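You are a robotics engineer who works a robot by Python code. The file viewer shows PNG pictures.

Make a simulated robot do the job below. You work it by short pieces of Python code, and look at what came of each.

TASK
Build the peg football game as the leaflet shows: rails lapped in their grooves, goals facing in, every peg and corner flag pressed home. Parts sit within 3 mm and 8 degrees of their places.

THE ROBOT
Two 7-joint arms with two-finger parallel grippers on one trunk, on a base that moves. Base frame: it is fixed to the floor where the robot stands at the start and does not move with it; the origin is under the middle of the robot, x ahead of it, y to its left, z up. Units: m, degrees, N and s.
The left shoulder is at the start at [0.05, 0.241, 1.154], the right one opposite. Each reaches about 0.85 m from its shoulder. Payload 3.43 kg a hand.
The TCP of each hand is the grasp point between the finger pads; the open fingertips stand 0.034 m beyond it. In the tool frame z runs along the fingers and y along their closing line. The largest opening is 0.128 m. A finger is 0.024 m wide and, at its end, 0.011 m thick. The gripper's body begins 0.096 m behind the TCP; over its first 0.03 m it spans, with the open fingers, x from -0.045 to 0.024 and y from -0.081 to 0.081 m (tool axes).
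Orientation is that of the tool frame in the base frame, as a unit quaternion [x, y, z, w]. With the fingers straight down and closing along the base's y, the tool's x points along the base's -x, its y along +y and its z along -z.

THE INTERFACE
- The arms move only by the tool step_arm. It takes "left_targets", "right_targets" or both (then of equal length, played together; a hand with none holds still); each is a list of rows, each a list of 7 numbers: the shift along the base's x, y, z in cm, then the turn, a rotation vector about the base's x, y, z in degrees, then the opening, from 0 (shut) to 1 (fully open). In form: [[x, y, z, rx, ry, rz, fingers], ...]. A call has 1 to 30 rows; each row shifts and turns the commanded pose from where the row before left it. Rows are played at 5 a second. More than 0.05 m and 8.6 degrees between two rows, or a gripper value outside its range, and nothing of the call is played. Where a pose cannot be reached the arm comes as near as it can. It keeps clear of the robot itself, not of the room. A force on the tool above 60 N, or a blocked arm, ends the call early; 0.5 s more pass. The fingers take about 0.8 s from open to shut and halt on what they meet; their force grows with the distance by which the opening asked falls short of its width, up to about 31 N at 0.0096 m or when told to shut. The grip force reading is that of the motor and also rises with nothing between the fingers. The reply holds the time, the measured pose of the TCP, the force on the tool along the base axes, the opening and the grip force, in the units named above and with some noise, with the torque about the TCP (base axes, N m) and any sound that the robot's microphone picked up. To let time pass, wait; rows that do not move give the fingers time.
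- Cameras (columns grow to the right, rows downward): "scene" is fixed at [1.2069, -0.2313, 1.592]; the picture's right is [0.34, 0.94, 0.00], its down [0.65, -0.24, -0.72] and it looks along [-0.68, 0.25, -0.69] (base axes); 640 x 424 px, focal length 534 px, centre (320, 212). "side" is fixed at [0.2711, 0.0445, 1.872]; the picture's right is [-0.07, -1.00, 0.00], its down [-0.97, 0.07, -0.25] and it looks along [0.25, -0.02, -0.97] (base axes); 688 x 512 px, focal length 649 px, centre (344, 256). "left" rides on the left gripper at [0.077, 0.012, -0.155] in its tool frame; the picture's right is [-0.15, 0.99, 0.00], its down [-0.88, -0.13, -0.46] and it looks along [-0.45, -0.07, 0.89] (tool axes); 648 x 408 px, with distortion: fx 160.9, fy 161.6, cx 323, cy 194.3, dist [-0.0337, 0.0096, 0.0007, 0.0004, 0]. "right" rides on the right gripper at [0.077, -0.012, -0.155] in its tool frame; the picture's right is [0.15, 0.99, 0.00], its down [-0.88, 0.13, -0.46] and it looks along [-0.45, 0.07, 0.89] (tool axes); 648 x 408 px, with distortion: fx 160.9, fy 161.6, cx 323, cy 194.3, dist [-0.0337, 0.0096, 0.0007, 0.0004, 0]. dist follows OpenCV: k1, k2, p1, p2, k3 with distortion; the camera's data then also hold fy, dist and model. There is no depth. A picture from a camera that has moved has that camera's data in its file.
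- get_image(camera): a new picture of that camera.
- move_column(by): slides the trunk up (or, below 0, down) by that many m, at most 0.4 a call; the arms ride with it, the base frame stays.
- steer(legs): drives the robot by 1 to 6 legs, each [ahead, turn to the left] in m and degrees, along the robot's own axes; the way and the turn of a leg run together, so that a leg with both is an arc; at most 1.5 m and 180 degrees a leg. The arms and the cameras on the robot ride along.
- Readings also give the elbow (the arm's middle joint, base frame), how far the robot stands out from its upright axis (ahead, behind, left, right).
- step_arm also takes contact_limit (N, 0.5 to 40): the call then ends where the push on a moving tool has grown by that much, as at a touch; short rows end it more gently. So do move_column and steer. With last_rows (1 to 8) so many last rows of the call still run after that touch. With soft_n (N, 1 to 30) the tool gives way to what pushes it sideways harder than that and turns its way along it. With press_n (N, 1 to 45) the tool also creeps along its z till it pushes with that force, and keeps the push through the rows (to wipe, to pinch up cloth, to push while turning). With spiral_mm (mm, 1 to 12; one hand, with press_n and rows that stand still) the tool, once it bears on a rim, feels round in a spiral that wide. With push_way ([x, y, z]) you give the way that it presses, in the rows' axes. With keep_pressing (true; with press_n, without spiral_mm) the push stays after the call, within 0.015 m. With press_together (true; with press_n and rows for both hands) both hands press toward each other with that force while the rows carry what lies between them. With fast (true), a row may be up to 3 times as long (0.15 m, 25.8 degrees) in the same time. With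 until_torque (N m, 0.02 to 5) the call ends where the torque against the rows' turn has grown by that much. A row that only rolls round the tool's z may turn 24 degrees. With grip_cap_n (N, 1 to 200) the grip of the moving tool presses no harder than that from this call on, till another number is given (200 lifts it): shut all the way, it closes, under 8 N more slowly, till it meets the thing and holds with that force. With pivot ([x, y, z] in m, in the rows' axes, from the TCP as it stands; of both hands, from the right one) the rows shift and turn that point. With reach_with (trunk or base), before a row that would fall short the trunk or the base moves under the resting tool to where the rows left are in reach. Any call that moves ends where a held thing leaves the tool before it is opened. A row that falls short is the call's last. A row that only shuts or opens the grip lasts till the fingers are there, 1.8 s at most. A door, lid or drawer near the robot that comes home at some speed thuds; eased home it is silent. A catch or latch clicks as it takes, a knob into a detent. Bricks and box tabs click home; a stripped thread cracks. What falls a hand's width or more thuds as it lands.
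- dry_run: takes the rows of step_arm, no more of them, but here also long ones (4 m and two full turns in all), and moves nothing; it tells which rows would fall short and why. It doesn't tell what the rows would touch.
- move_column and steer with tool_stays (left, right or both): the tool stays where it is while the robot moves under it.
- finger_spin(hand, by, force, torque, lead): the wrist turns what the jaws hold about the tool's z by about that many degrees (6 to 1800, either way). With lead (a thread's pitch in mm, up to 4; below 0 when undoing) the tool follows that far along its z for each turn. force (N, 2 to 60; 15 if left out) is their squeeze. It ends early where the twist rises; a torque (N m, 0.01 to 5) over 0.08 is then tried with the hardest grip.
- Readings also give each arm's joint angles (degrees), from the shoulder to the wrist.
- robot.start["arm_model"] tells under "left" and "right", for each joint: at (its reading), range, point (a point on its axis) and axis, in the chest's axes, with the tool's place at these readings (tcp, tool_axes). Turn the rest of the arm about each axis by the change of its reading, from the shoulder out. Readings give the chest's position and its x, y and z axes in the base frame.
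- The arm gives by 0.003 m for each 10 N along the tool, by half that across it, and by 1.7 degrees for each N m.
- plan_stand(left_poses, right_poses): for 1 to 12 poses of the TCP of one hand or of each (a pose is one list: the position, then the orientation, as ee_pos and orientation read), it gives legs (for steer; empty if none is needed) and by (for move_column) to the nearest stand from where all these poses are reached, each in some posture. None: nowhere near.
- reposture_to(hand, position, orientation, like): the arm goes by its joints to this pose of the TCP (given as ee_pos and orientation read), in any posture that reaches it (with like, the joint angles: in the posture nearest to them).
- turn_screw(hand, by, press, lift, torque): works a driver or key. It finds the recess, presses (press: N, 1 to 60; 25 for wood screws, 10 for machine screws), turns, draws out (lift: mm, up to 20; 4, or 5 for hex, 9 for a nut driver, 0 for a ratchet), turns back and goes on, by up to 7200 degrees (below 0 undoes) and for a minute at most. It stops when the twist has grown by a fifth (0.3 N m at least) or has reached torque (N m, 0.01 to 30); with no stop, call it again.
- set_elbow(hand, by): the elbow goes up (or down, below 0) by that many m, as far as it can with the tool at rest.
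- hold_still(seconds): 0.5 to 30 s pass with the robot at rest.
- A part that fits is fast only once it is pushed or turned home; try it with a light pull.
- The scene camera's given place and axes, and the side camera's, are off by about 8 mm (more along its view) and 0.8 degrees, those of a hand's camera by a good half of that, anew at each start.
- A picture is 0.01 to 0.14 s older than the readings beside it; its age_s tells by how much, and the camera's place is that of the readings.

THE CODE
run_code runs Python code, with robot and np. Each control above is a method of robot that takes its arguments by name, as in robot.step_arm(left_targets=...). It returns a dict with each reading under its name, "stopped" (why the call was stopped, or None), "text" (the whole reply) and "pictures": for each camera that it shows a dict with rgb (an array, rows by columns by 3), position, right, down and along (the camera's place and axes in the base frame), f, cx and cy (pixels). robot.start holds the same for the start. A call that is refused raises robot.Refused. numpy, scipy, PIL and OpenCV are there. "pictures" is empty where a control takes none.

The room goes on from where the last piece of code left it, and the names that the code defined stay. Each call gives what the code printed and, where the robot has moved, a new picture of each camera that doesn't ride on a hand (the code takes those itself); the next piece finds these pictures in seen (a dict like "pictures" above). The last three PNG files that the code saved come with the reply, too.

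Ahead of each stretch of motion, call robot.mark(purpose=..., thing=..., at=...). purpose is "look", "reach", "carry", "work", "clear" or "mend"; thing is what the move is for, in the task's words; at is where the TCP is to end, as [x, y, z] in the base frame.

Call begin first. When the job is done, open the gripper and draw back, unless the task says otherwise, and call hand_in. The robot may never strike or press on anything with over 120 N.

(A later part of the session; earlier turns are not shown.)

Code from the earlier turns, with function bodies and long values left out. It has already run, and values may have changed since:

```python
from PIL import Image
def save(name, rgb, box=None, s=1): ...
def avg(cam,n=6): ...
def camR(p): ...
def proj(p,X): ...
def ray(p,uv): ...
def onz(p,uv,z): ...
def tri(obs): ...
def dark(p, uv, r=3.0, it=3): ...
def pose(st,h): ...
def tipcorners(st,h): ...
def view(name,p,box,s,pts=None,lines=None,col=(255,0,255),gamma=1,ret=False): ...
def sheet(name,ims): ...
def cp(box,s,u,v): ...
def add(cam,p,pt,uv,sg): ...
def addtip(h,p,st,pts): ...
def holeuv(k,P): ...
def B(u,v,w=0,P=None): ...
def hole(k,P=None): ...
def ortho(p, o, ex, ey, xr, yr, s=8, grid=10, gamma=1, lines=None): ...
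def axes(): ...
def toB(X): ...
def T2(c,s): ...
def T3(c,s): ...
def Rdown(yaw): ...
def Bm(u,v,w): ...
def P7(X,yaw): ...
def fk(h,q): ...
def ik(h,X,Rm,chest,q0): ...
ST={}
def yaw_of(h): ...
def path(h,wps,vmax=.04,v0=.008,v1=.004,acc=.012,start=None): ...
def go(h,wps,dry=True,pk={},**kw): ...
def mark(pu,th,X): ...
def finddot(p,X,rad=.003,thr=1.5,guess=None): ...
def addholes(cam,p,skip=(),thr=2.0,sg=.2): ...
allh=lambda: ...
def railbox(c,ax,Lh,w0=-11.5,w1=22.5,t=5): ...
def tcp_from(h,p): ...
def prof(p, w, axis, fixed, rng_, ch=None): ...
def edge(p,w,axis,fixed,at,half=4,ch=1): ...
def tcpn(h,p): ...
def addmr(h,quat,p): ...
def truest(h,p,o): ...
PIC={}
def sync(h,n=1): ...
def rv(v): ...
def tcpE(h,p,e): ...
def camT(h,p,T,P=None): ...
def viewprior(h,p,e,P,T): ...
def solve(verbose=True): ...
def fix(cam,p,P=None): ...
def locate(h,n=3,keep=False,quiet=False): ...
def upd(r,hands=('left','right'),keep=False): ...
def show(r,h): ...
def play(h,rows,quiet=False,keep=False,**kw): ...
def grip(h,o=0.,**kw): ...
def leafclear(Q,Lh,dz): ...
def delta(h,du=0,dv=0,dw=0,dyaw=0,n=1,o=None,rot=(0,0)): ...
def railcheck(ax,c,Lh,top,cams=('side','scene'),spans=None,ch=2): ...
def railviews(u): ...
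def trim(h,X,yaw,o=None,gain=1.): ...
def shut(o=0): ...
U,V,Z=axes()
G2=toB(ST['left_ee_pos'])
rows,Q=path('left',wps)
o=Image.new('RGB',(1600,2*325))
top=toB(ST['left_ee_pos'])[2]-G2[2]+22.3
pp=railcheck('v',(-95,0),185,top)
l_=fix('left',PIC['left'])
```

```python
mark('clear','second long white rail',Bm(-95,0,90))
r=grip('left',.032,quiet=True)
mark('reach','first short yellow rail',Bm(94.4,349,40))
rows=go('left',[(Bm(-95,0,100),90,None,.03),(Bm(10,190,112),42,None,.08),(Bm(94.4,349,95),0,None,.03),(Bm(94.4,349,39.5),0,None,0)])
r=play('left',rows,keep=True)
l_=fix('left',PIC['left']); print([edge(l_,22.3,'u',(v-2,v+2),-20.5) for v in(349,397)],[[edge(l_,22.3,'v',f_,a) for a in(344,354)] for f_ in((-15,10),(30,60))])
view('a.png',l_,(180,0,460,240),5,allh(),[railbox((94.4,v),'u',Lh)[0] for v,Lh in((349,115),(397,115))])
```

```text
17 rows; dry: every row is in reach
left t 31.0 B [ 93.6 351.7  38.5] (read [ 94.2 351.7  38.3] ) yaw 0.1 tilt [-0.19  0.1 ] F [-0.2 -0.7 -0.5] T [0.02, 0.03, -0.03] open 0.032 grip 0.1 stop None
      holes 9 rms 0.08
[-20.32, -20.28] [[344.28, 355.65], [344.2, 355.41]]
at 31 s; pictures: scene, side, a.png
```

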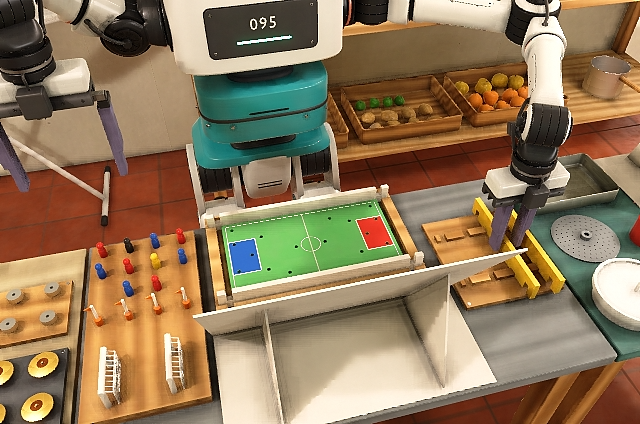

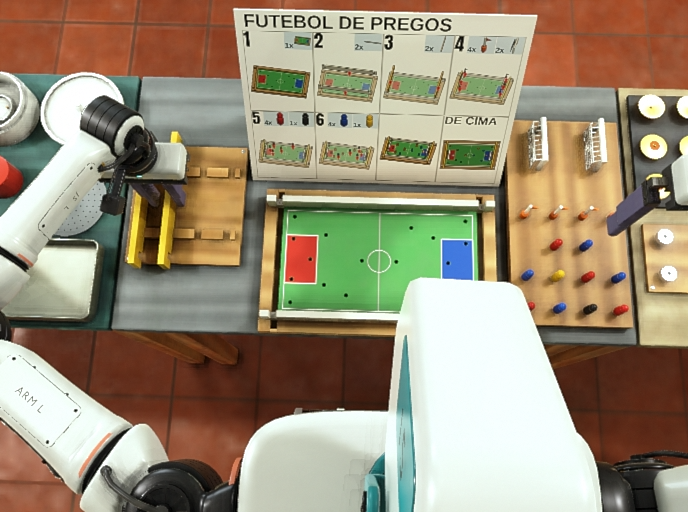

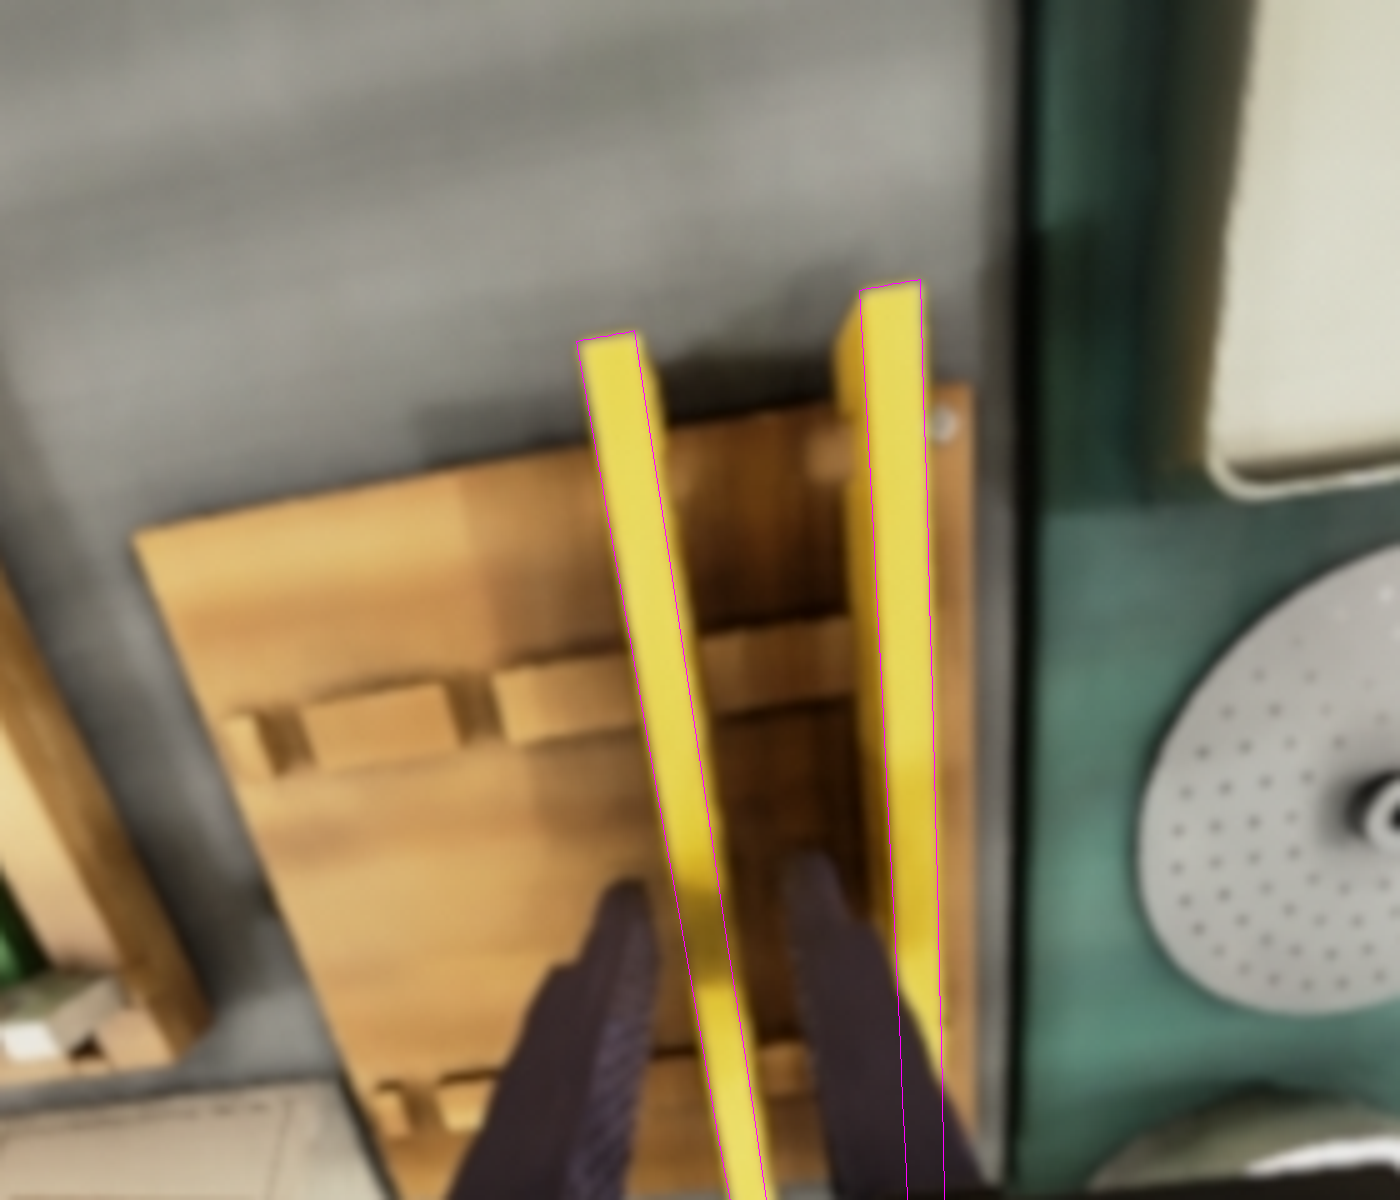

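```python
r=play('left',trim('left',Bm(94.4,349.8,40),0)+shut())
G3=toB(ST['left_ee_pos']); off=G3[0]-94.5
wps=[(Bm(94.4,349,108),0,None,.03),(Bm(12,262,114),0,None,.08),(Bm(off,-150,114),0,None,.03),(Bm(off,-164.6,G3[2]+11.7+31),0,None,0)]
rows,Q=path('left',wps); print(len(rows),'clear',leafclear(Q,115,-53)); print(np.c_[[toB(q[:3]) for q in Q],Q[:,3]].round())
print(robot.dry_run(left_targets=rows)['text'])
print(robot.dry_run(left_targets=rows+delta('left',0,0,-39))['text'])
```

```text
left t 31.9 B [ 94.9 349.2  40.6] (read [ 94.5 348.8  42.1] ) yaw -0.4 tilt [0.32 0.01] F [-0.1 -0.2 -0.3] T [0.02, -0.05, 0.0] open 0.0091 grip 31.2 stop None
      holes 9 rms 0.09
19 clear 49.1
[[  95.  349.   54.   -6.]
 [  95.  349.   78.   -6.]
 [  83.  337.  107.   -6.]
 [  57.  310.  111.   -6.]
 [  34.  279.  112.   -6.]
 [  19.  244.  113.   -6.]
 [  11.  206.  114.   -6.]
 [   9.  168.  114.   -6.]
 [   8.  129.  114.   -6.]
 [   7.   91.  114.   -6.]
 [   6.   53.  114.   -6.]
 [   5.   14.  114.   -6.]
 [   4.  -24.  114.   -6.]
 [   3.  -63.  114.   -6.]
 [   2. -100.  114.   -6.]
 [   1. -131.  113.   -6.]
 [   0. -152.  103.   -6.]
 [   0. -161.   90.   -6.]
 [   0. -165.   83.   -6.]]
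every row is in reach
every row is in reach
at 32 s; pictures: scene, side
```

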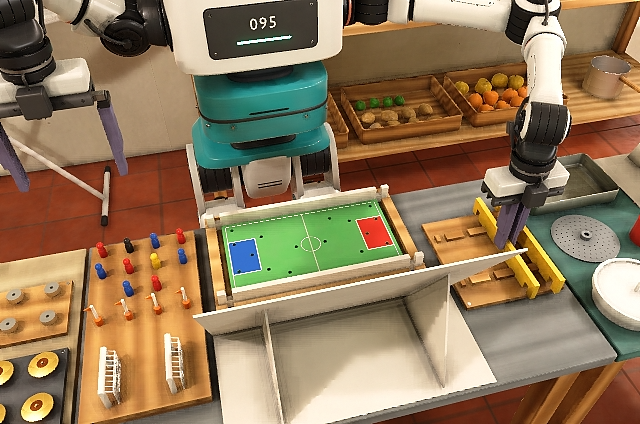

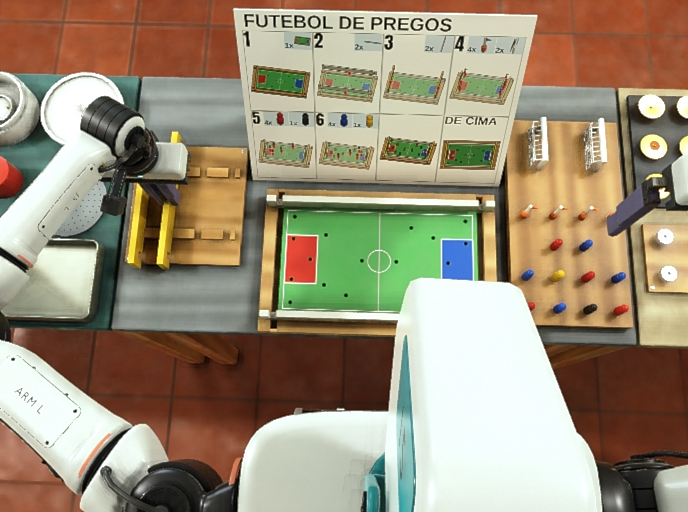

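```python
mark('carry','first short yellow rail',Bm(0,-165,44.3))
r=play('left',rows,keep=True)
top=toB(ST['left_ee_pos'])[2]-G3[2]+22.3; print(top)
def ycheck(v,top):
    ps={'side':fix('side',avg('side',4)),'scene':fix('scene',avg('scene',4)),'left':fix('left',PIC['left'])}
    for nm,p in ps.items():
        sd_=[[edge(p,top,'v',f_,v+a,half=3.5,ch=0 if nm!='scene' else 0) for a in(-5,5)] for f_ in((-85,-65),(-55,-35),(35,55),(65,85))]
        print(nm,'ends',[edge(p,top,'u',(v-2,v+2),a,ch=1) for a in(-115,115)],sd_,np.mean(sd_,1).round(2))
    sheet('a.png',[ortho(p,Bm(0,0,top),-V,U,(-v-25,-v+25),(-125,125),s=6,lines=[[(-v-5,-115),(-v+5,-115),(-v+5,115),(-v-5,115),(-v-5,-115)]]) for p in ps.values()])
ycheck(-165,top)
```

```text
left t 36.1 B [   0.7 -167.4   82.9] (read [   0.7 -167.1   83. ] ) yaw 0.15 tilt [-0.34 -0.15] F [-0.2  0.7  0.4] T [0.0, -0.04, 0.02] open 0.0091 grip 30.6 stop None
      holes 16 rms 0.1
64.51524064699234
side ends [-115.53, 112.99] [[-170.32, -159.89], [-171.86, -162.25], [-171.85, -160.27], [-171.34, -161.29]] [-165.1  -167.06 -166.06 -166.32]
scene ends [-113.55, 115.87] [[-171.83, -159.85], [-172.35, -162.83], [-171.94, -161.28], [-171.99, -160.85]] [-165.84 -167.59 -166.61 -166.42]
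left ends [-114.55, 113.21] [[-169.84, -160.53], [-171.88, -160.79], [-168.46, -160.59], [-171.23, -160.97]] [-165.18 -166.33 -164.52 -166.1 ]
at 36 s; pictures: scene, side, a.png
```

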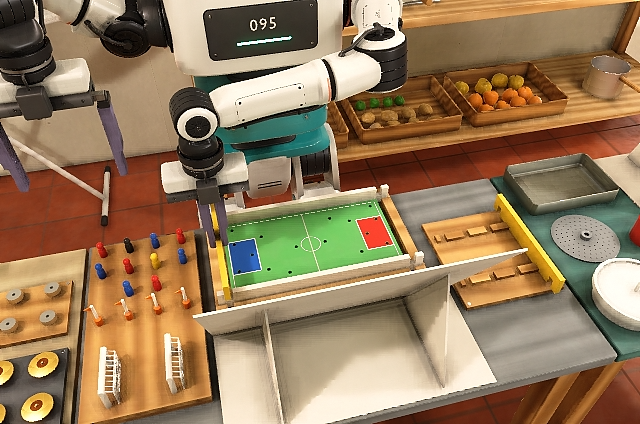

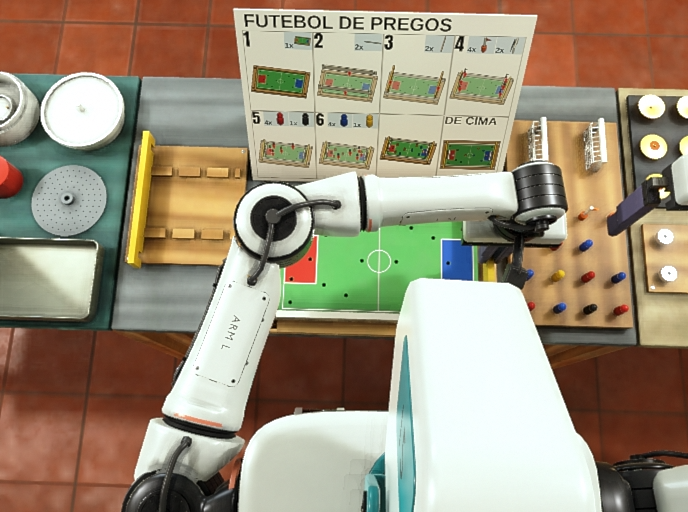

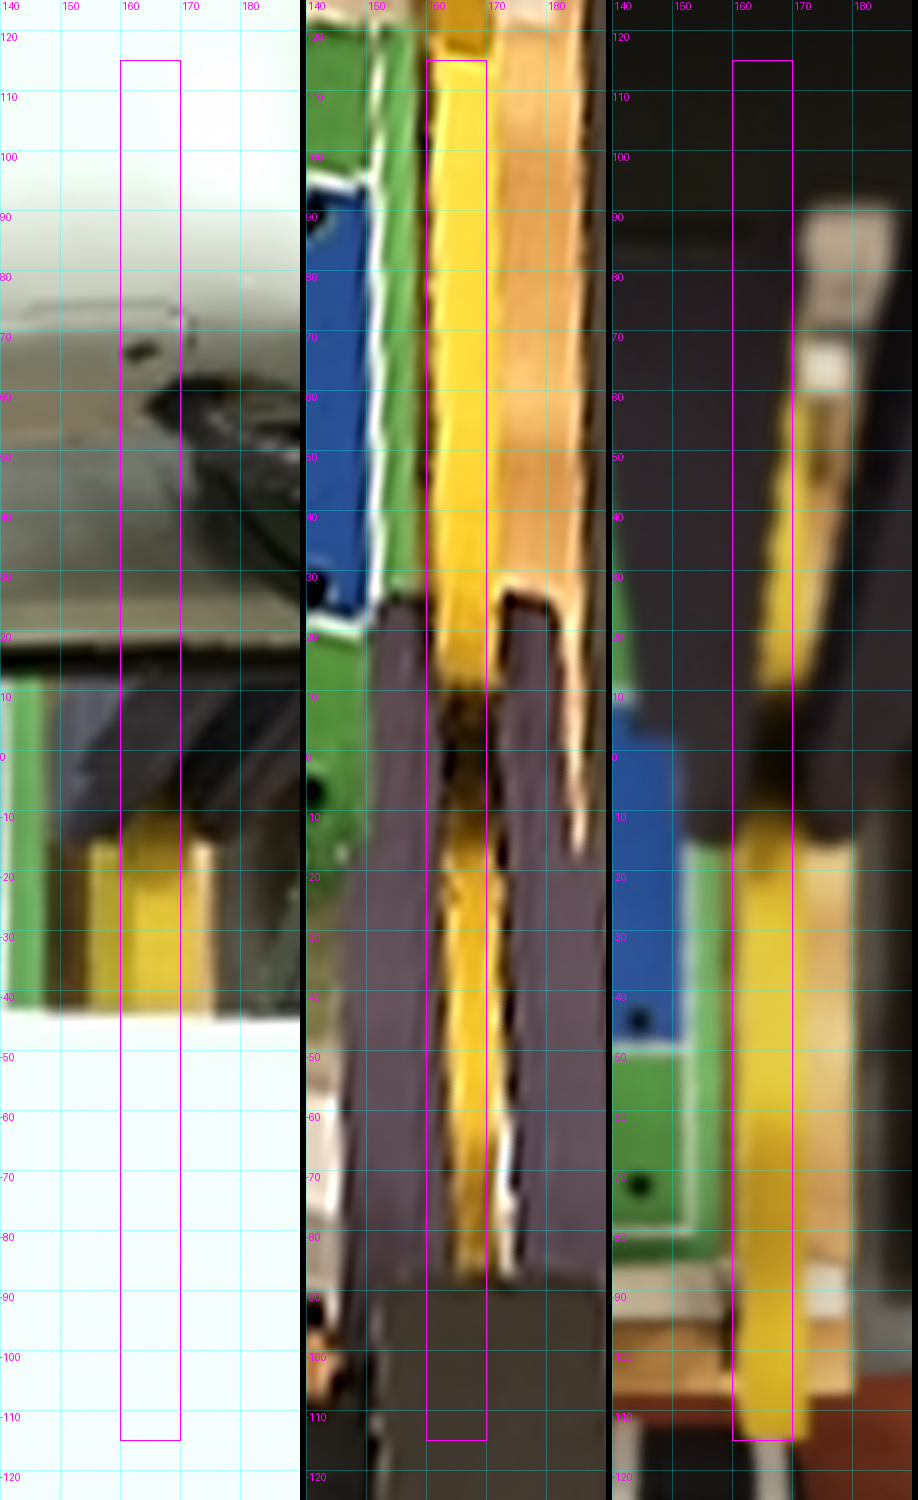

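```python
mark('work','first short yellow rail',Bm(0,-165,44.3))
r=play('left',delta('left',-.3,1.7,-2,-.1,rot=(0.1,-.6))+delta('left',0,0,-16.5,n=3),contact_limit=5,keep=True)
top=toB(ST['left_ee_pos'])[2]-G3[2]+22.3; print(top); ycheck(-165,top)
```

```text
left t 37.4 B [   0.7 -165.5   64.2] (read [   0.  -164.5   65. ] ) yaw 0.14 tilt [0.55 0.1 ] F [ 0.3  0.3 -0.6] T [-0.01, -0.01, 0.0] open 0.0091 grip 31.0 stop None
      holes 16 rms 0.12
45.85649258356585
side ends [-113.37, 114.37] [[-171.5, -160.84], [-170.56, -160.7], [-168.91, -162.12], [-169.22, -161.15]] [-166.17 -165.63 -165.52 -165.18]
scene ends [-115.78, 114.18] [[-172.13, -162.56], [-170.77, -162.1], [-170.19, -159.41], [-170.29, -159.59]] [-167.34 -166.44 -164.8  -164.94]
left ends [-114.04, 115.13] [[-170.24, -158.74], [-170.09, -158.58], [-168.92, -162.81], [-169.25, -160.72]] [-164.49 -164.34 -165.86 -164.98]
at 37 s; pictures: scene, side, a.png
```

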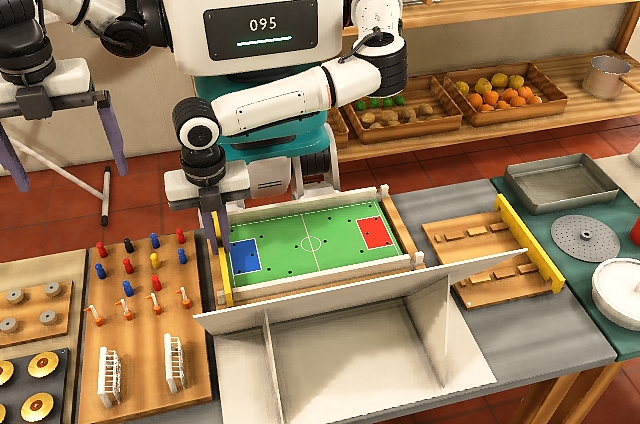

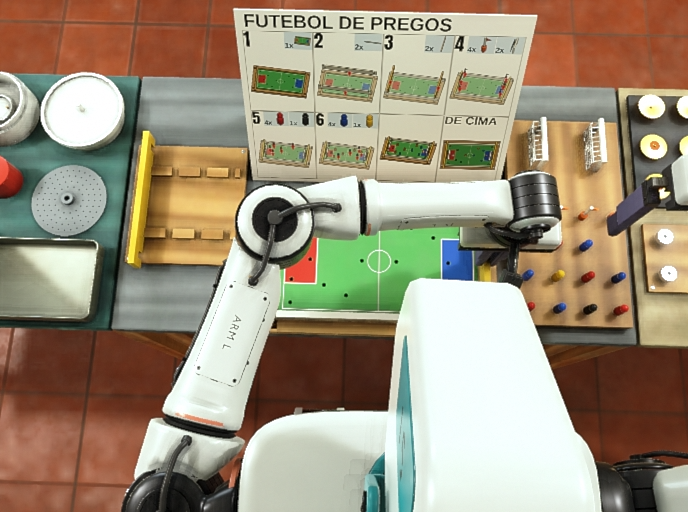

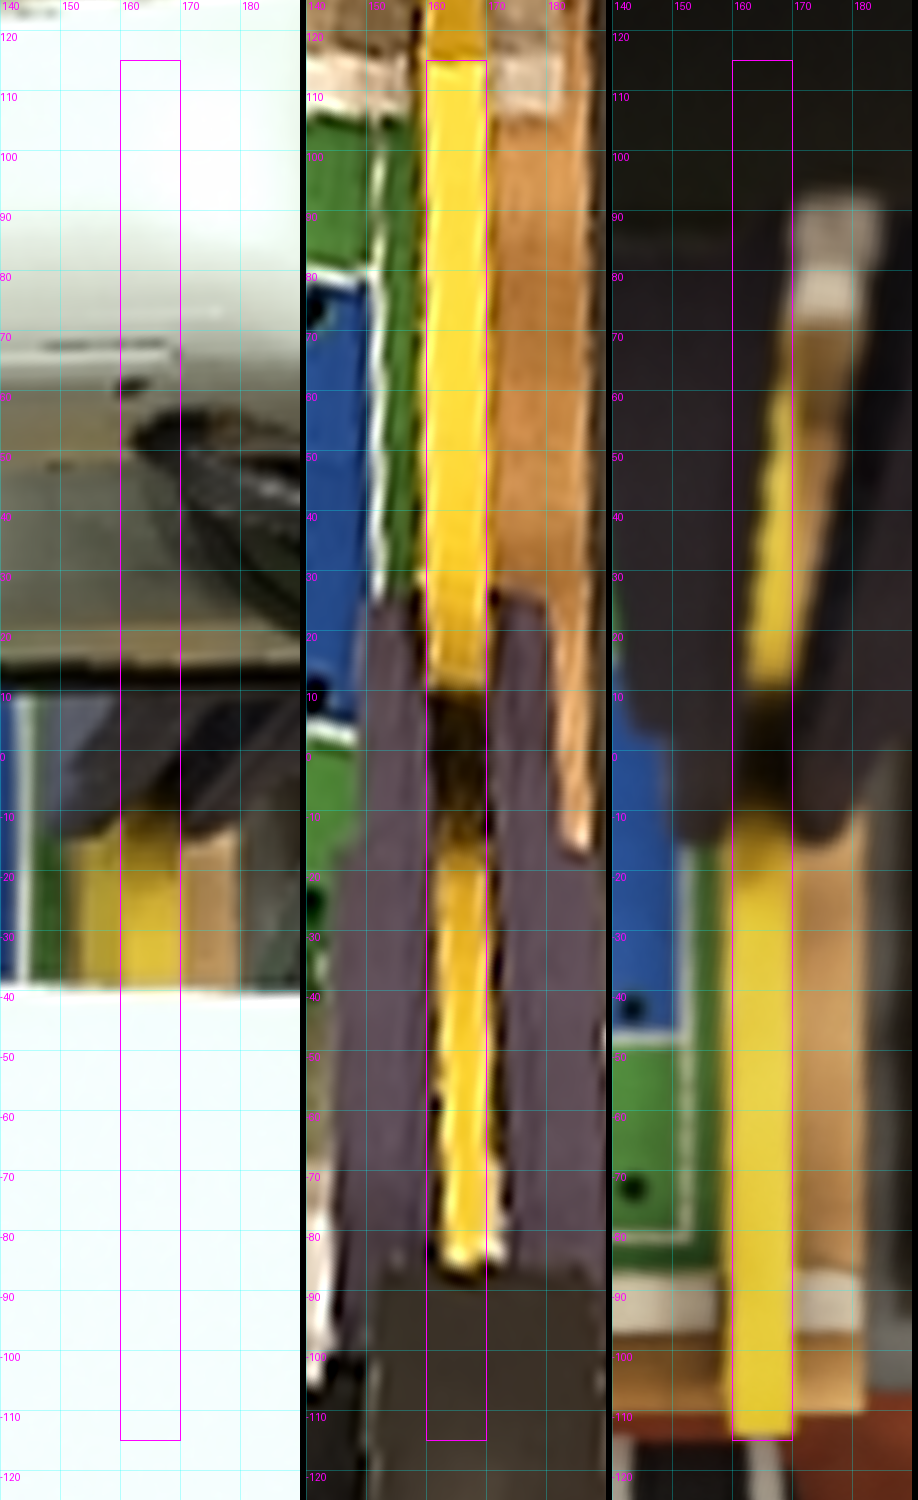

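```python
r=play('left',delta('left',-.45,0,-1,0,rot=(0,.15))+delta('left',0,0,-22,n=6),contact_limit=8)
top=toB(ST['left_ee_pos'])[2]-G3[2]+22.3; print(top); ycheck(-165,top)
```

```text
left t 39.4 B [   0.6 -165.3   49.3] (read [   1.1 -165.4   49.5] ) yaw 0.07 tilt [ 0.22 -0.09] F [ 0.4 -0.4  0.5] T [0.03, -0.02, -0.02] open 0.0091 grip 30.5 stop stopped in row 7 (left hand): the force on the tool changed by as much as was asked; the commanded pose now lies on the row's line, as far along as the tool got
   > stopped in row 7 (left hand): the force on the tool changed by as much as was asked; the commanded pose now lies on the row's line, as far along as the tool got
      holes 16 rms 0.13
30.916786351207104
side ends [-113.44, 112.92] [[-171.49, -159.94], [-170.94, -160.78], [-168.98, -161.43], [-168.59, -162.51]] [-165.72 -165.86 -165.2  -165.55]
scene ends [-116.29, 118.27] [[-171.03, -162.28], [-170.56, -161.91], [-170.09, -159.4], [-169.95, -159.71]] [-166.66 -166.24 -164.74 -164.83]
left ends [-115.05, 114.91] [[-170.46, -159.08], [-170.18, -159.13], [-168.03, -162.82], [-169.05, -160.15]] [-164.77 -164.66 -165.42 -164.6 ]
at 39 s; pictures: scene, side, a.png
```

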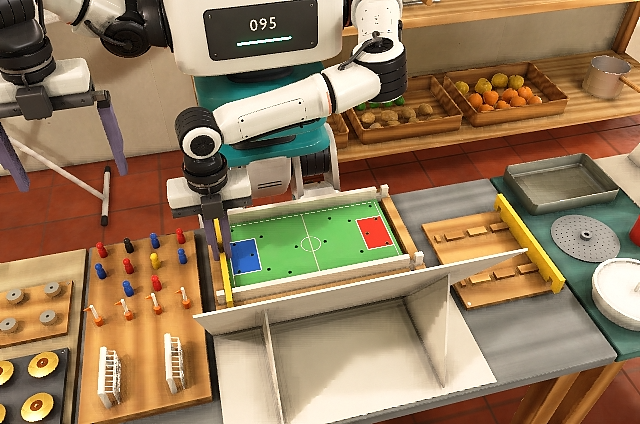

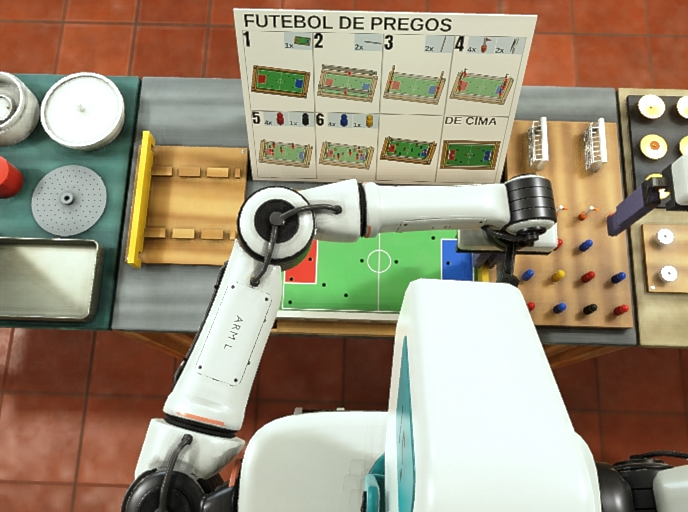

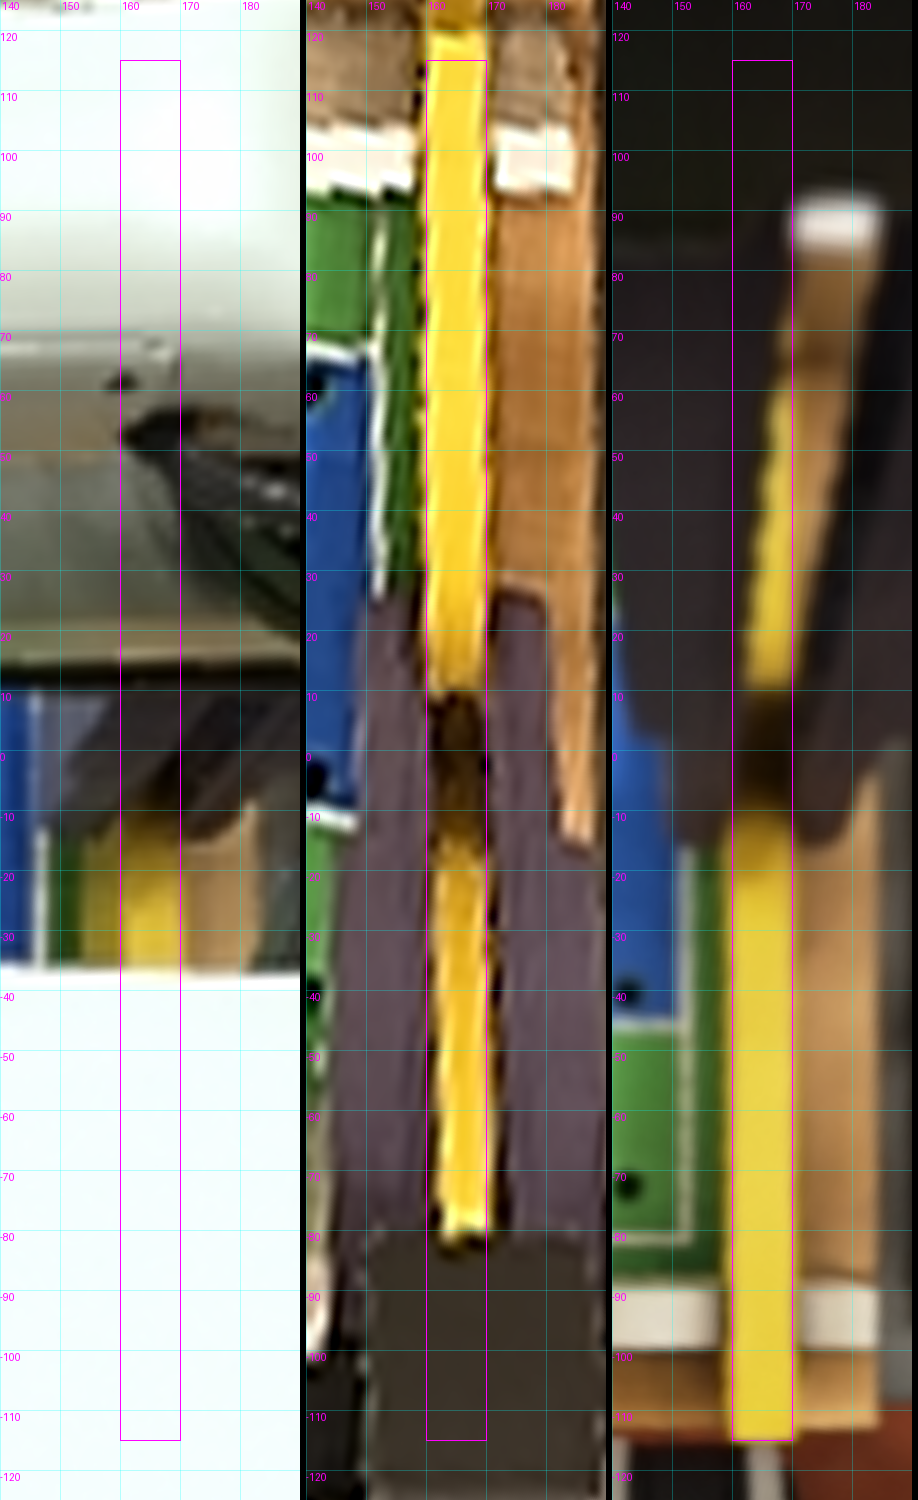

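```python
r=play('left',delta('left',1.0,0,-.3)+delta('left',0,0,-7.5,n=3),contact_limit=9)
top=toB(ST['left_ee_pos'])[2]-G3[2]+22.3; print(top); ycheck(-165,26)
```

```text
left t 40.8 B [   0.8 -165.3   49.1] (read [   1.3 -165.4   49.2] ) yaw 0.09 tilt [ 0.29 -0.08] F [-0.6  0.1  0.6] T [0.01, -0.13, -0.01] open 0.0091 grip 31.2 stop stopped in row 4 (left hand): the force on the tool changed by as much as was asked; the commanded pose now lies on the row's line, as far along as the tool got
   > stopped in row 4 (left hand): the force on the tool changed by as much as was asked; the commanded pose now lies on the row's line, as far along as the tool got
      holes 16 rms 0.14
30.73551905908901
side ends [-112.93, 113.62] [[-172.14, -159.39], [-171.71, -161.64], [-169.51, -162.05], [-169.82, -157.68]] [-165.76 -166.68 -165.78 -163.75]
scene ends [-115.35, 115.28] [[-171.08, -162.48], [-170.6, -162.0], [-170.42, -159.41], [-170.26, -159.9]] [-166.78 -166.3  -164.92 -165.08]
left ends [-115.91, 114.58] [[-171.0, -159.29], [-170.72, -159.33], [-168.13, -162.78], [-168.82, -159.07]] [-165.14 -165.02 -165.46 -163.94]
at 41 s; pictures: scene, side, a.png
```

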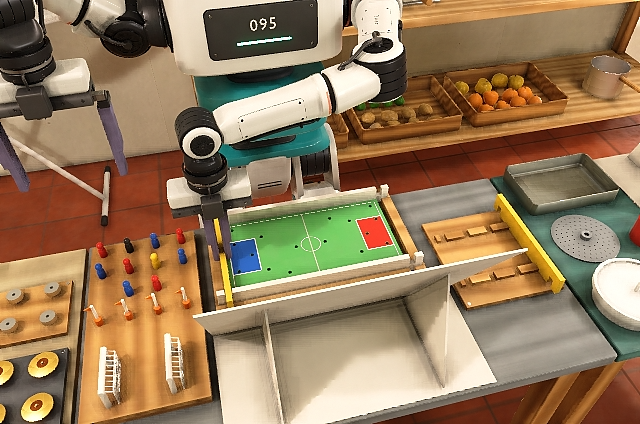

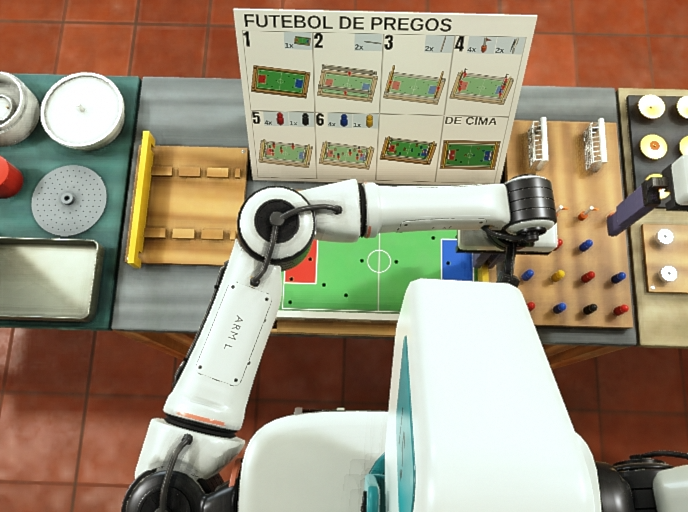

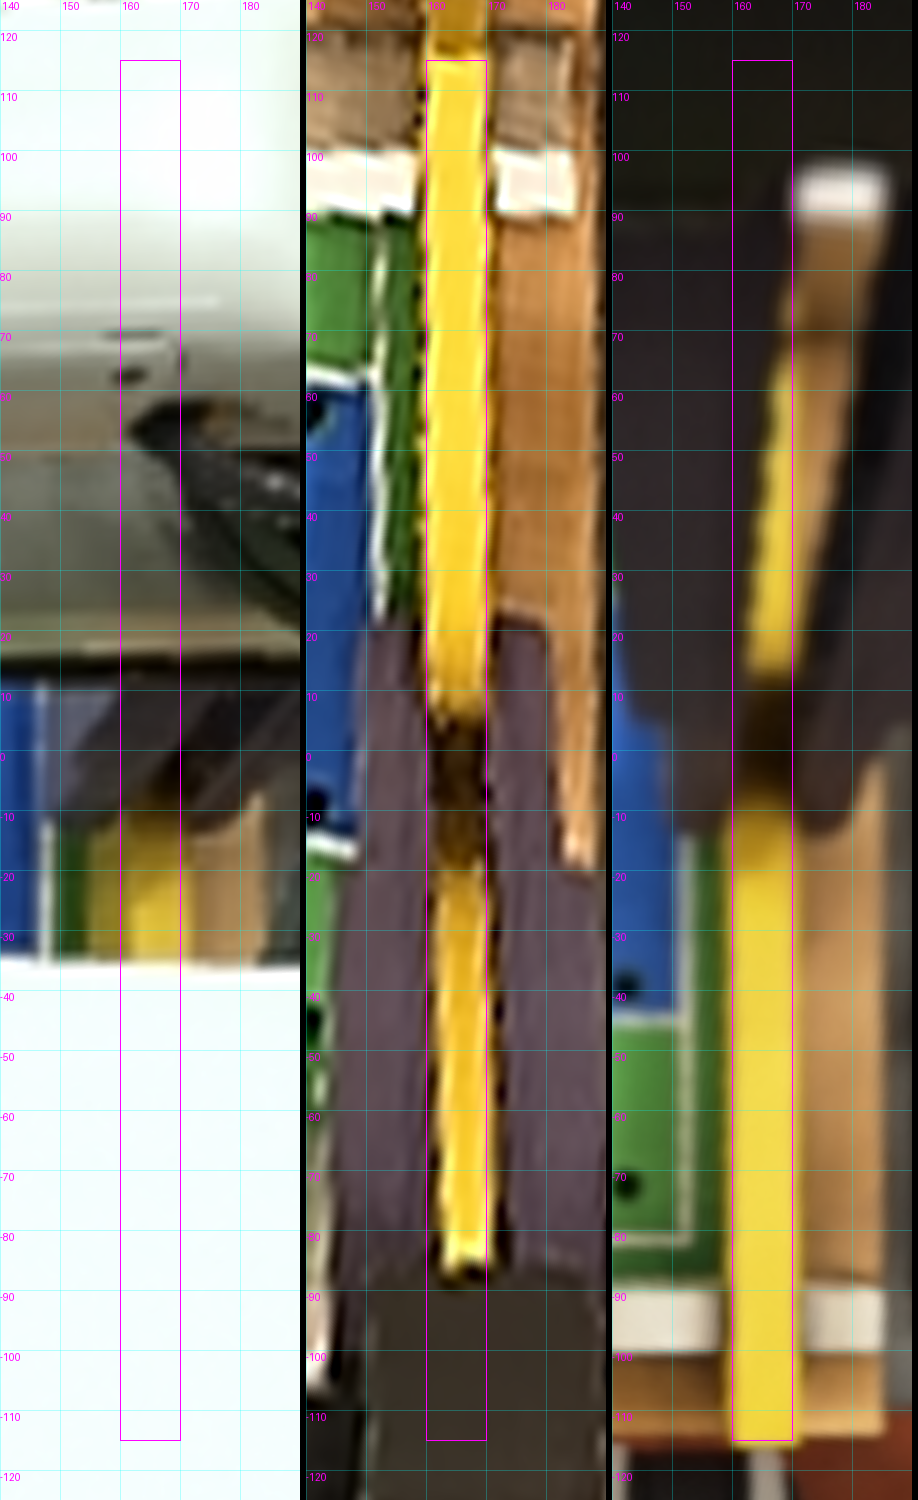

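```python
mark('mend','first short yellow rail',Bm(0,-165,44.3))
r=play('left',delta('left',1.4,0,.3,n=1)+delta('left',n=1))
r=play('left',delta('left',0,0,-8,n=3),contact_limit=9)
top=toB(ST['left_ee_pos'])[2]-G3[2]+22.3; print(top); ycheck(-165,26)
```

```text
left t 41.3 B [   1.8 -165.3   49. ] (read [   2.2 -164.8   49.4] ) yaw 0.1 tilt [ 0.17 -0.02] F [0.1 0.3 1.2] T [-0.01, -0.1, -0.03] open 0.0091 grip 30.8 stop None
      holes 16 rms 0.14
left t 42.2 B [   0.9 -165.1   43.9] (read [   0.9 -165.6   44.2] ) yaw -0.05 tilt [ 0.62 -0.13] F [-3.9  1.3  7. ] T [0.04, -0.22, -0.03] open 0.0091 grip 31.1 stop None
      holes 14 rms 0.15
25.580686997680584
side ends [-113.74, 114.27] [[-170.07, -159.04], [-170.11, -160.43], [-169.89, -160.82], [-171.8, -159.66]] [-164.56 -165.27 -165.36 -165.73]
scene ends [-118.25, 115.24] [[-170.37, -161.98], [-169.89, -161.4], [-170.16, -159.66], [-170.13, -159.66]] [-166.18 -165.64 -164.91 -164.9 ]
left ends [-113.89, 113.75] [[-169.75, -158.72], [-169.62, -158.73], [-168.07, -162.8], [-168.65, -160.44]] [-164.24 -164.18 -165.44 -164.54]
at 42 s; pictures: scene, side, a.png
```

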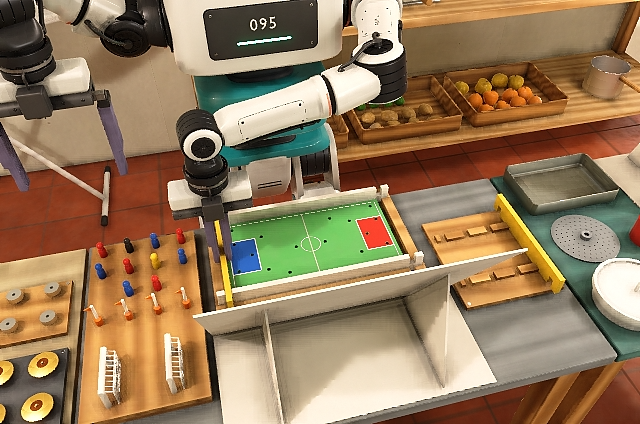

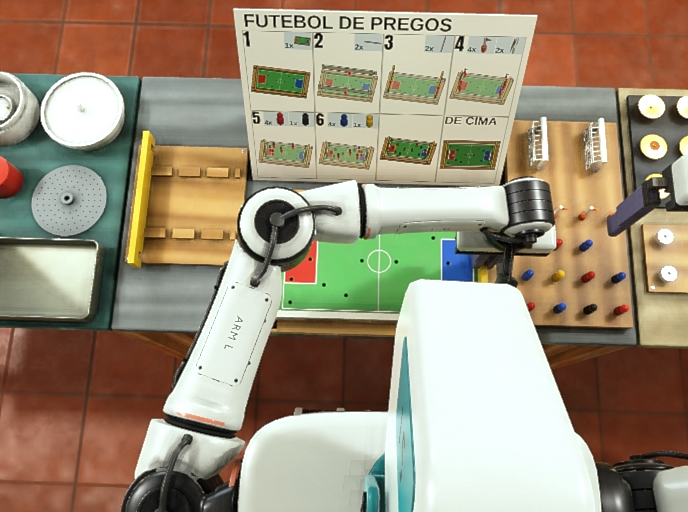

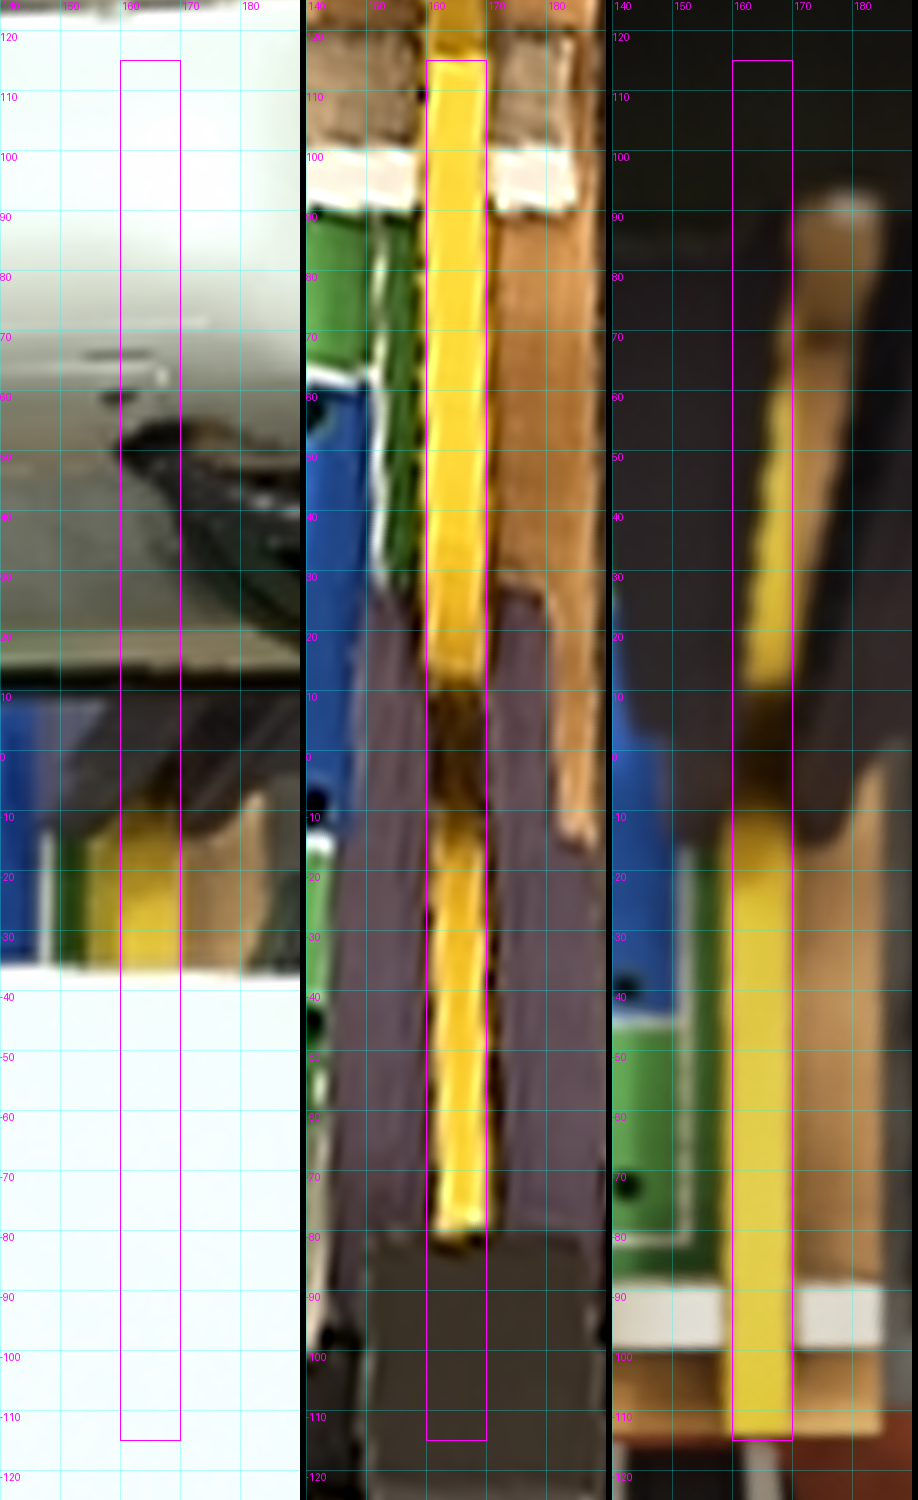

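```python
mark('clear','first short yellow rail',Bm(0,-165,90))
r=play('left',delta('left',-.7,0,2.2)+shut(.032),quiet=True)
mark('reach','second short yellow rail',Bm(94.4,397,40))
rows=go('left',[(Bm(0,-165,100),0,None,.03),(Bm(20,130,112),0,None,.1),(Bm(94.4,396,100),0,None,.035),(Bm(94.4,396,39.5),0,None,0)])
r=play('left',rows,keep=True)
l_=fix('left',PIC['left']); print([edge(l_,22.3,'u',(v-2,v+2),-20.5) for v in(397,)],[[edge(l_,22.3,'v',f_,a) for a in(392,402)] for f_ in((-15,10),(30,60))])
view('a.png',l_,(180,0,460,240),5,allh(),[railbox((94.4,v),'u',Lh)[0] for v,Lh in((397,115),)])
c_=fix('scene',avg('scene',5)); view('b.png',c_,(195,195,255,320),10)
```

```text
20 rows; dry: every row is in reach
left t 47.7 B [ 92.5 395.3  38.6] (read [ 92.4 394.9  37.8] ) yaw -0.02 tilt [0.1  0.05] F [-0.2 -0.   0.2] T [-0.02, 0.01, -0.02] open 0.0321 grip 0.1 stop None
      holes 6 rms 0.13
[-20.68] [[392.3, 403.33], [392.27, 403.34]]
at 48 s; pictures: scene, side, a.png, b.png
```

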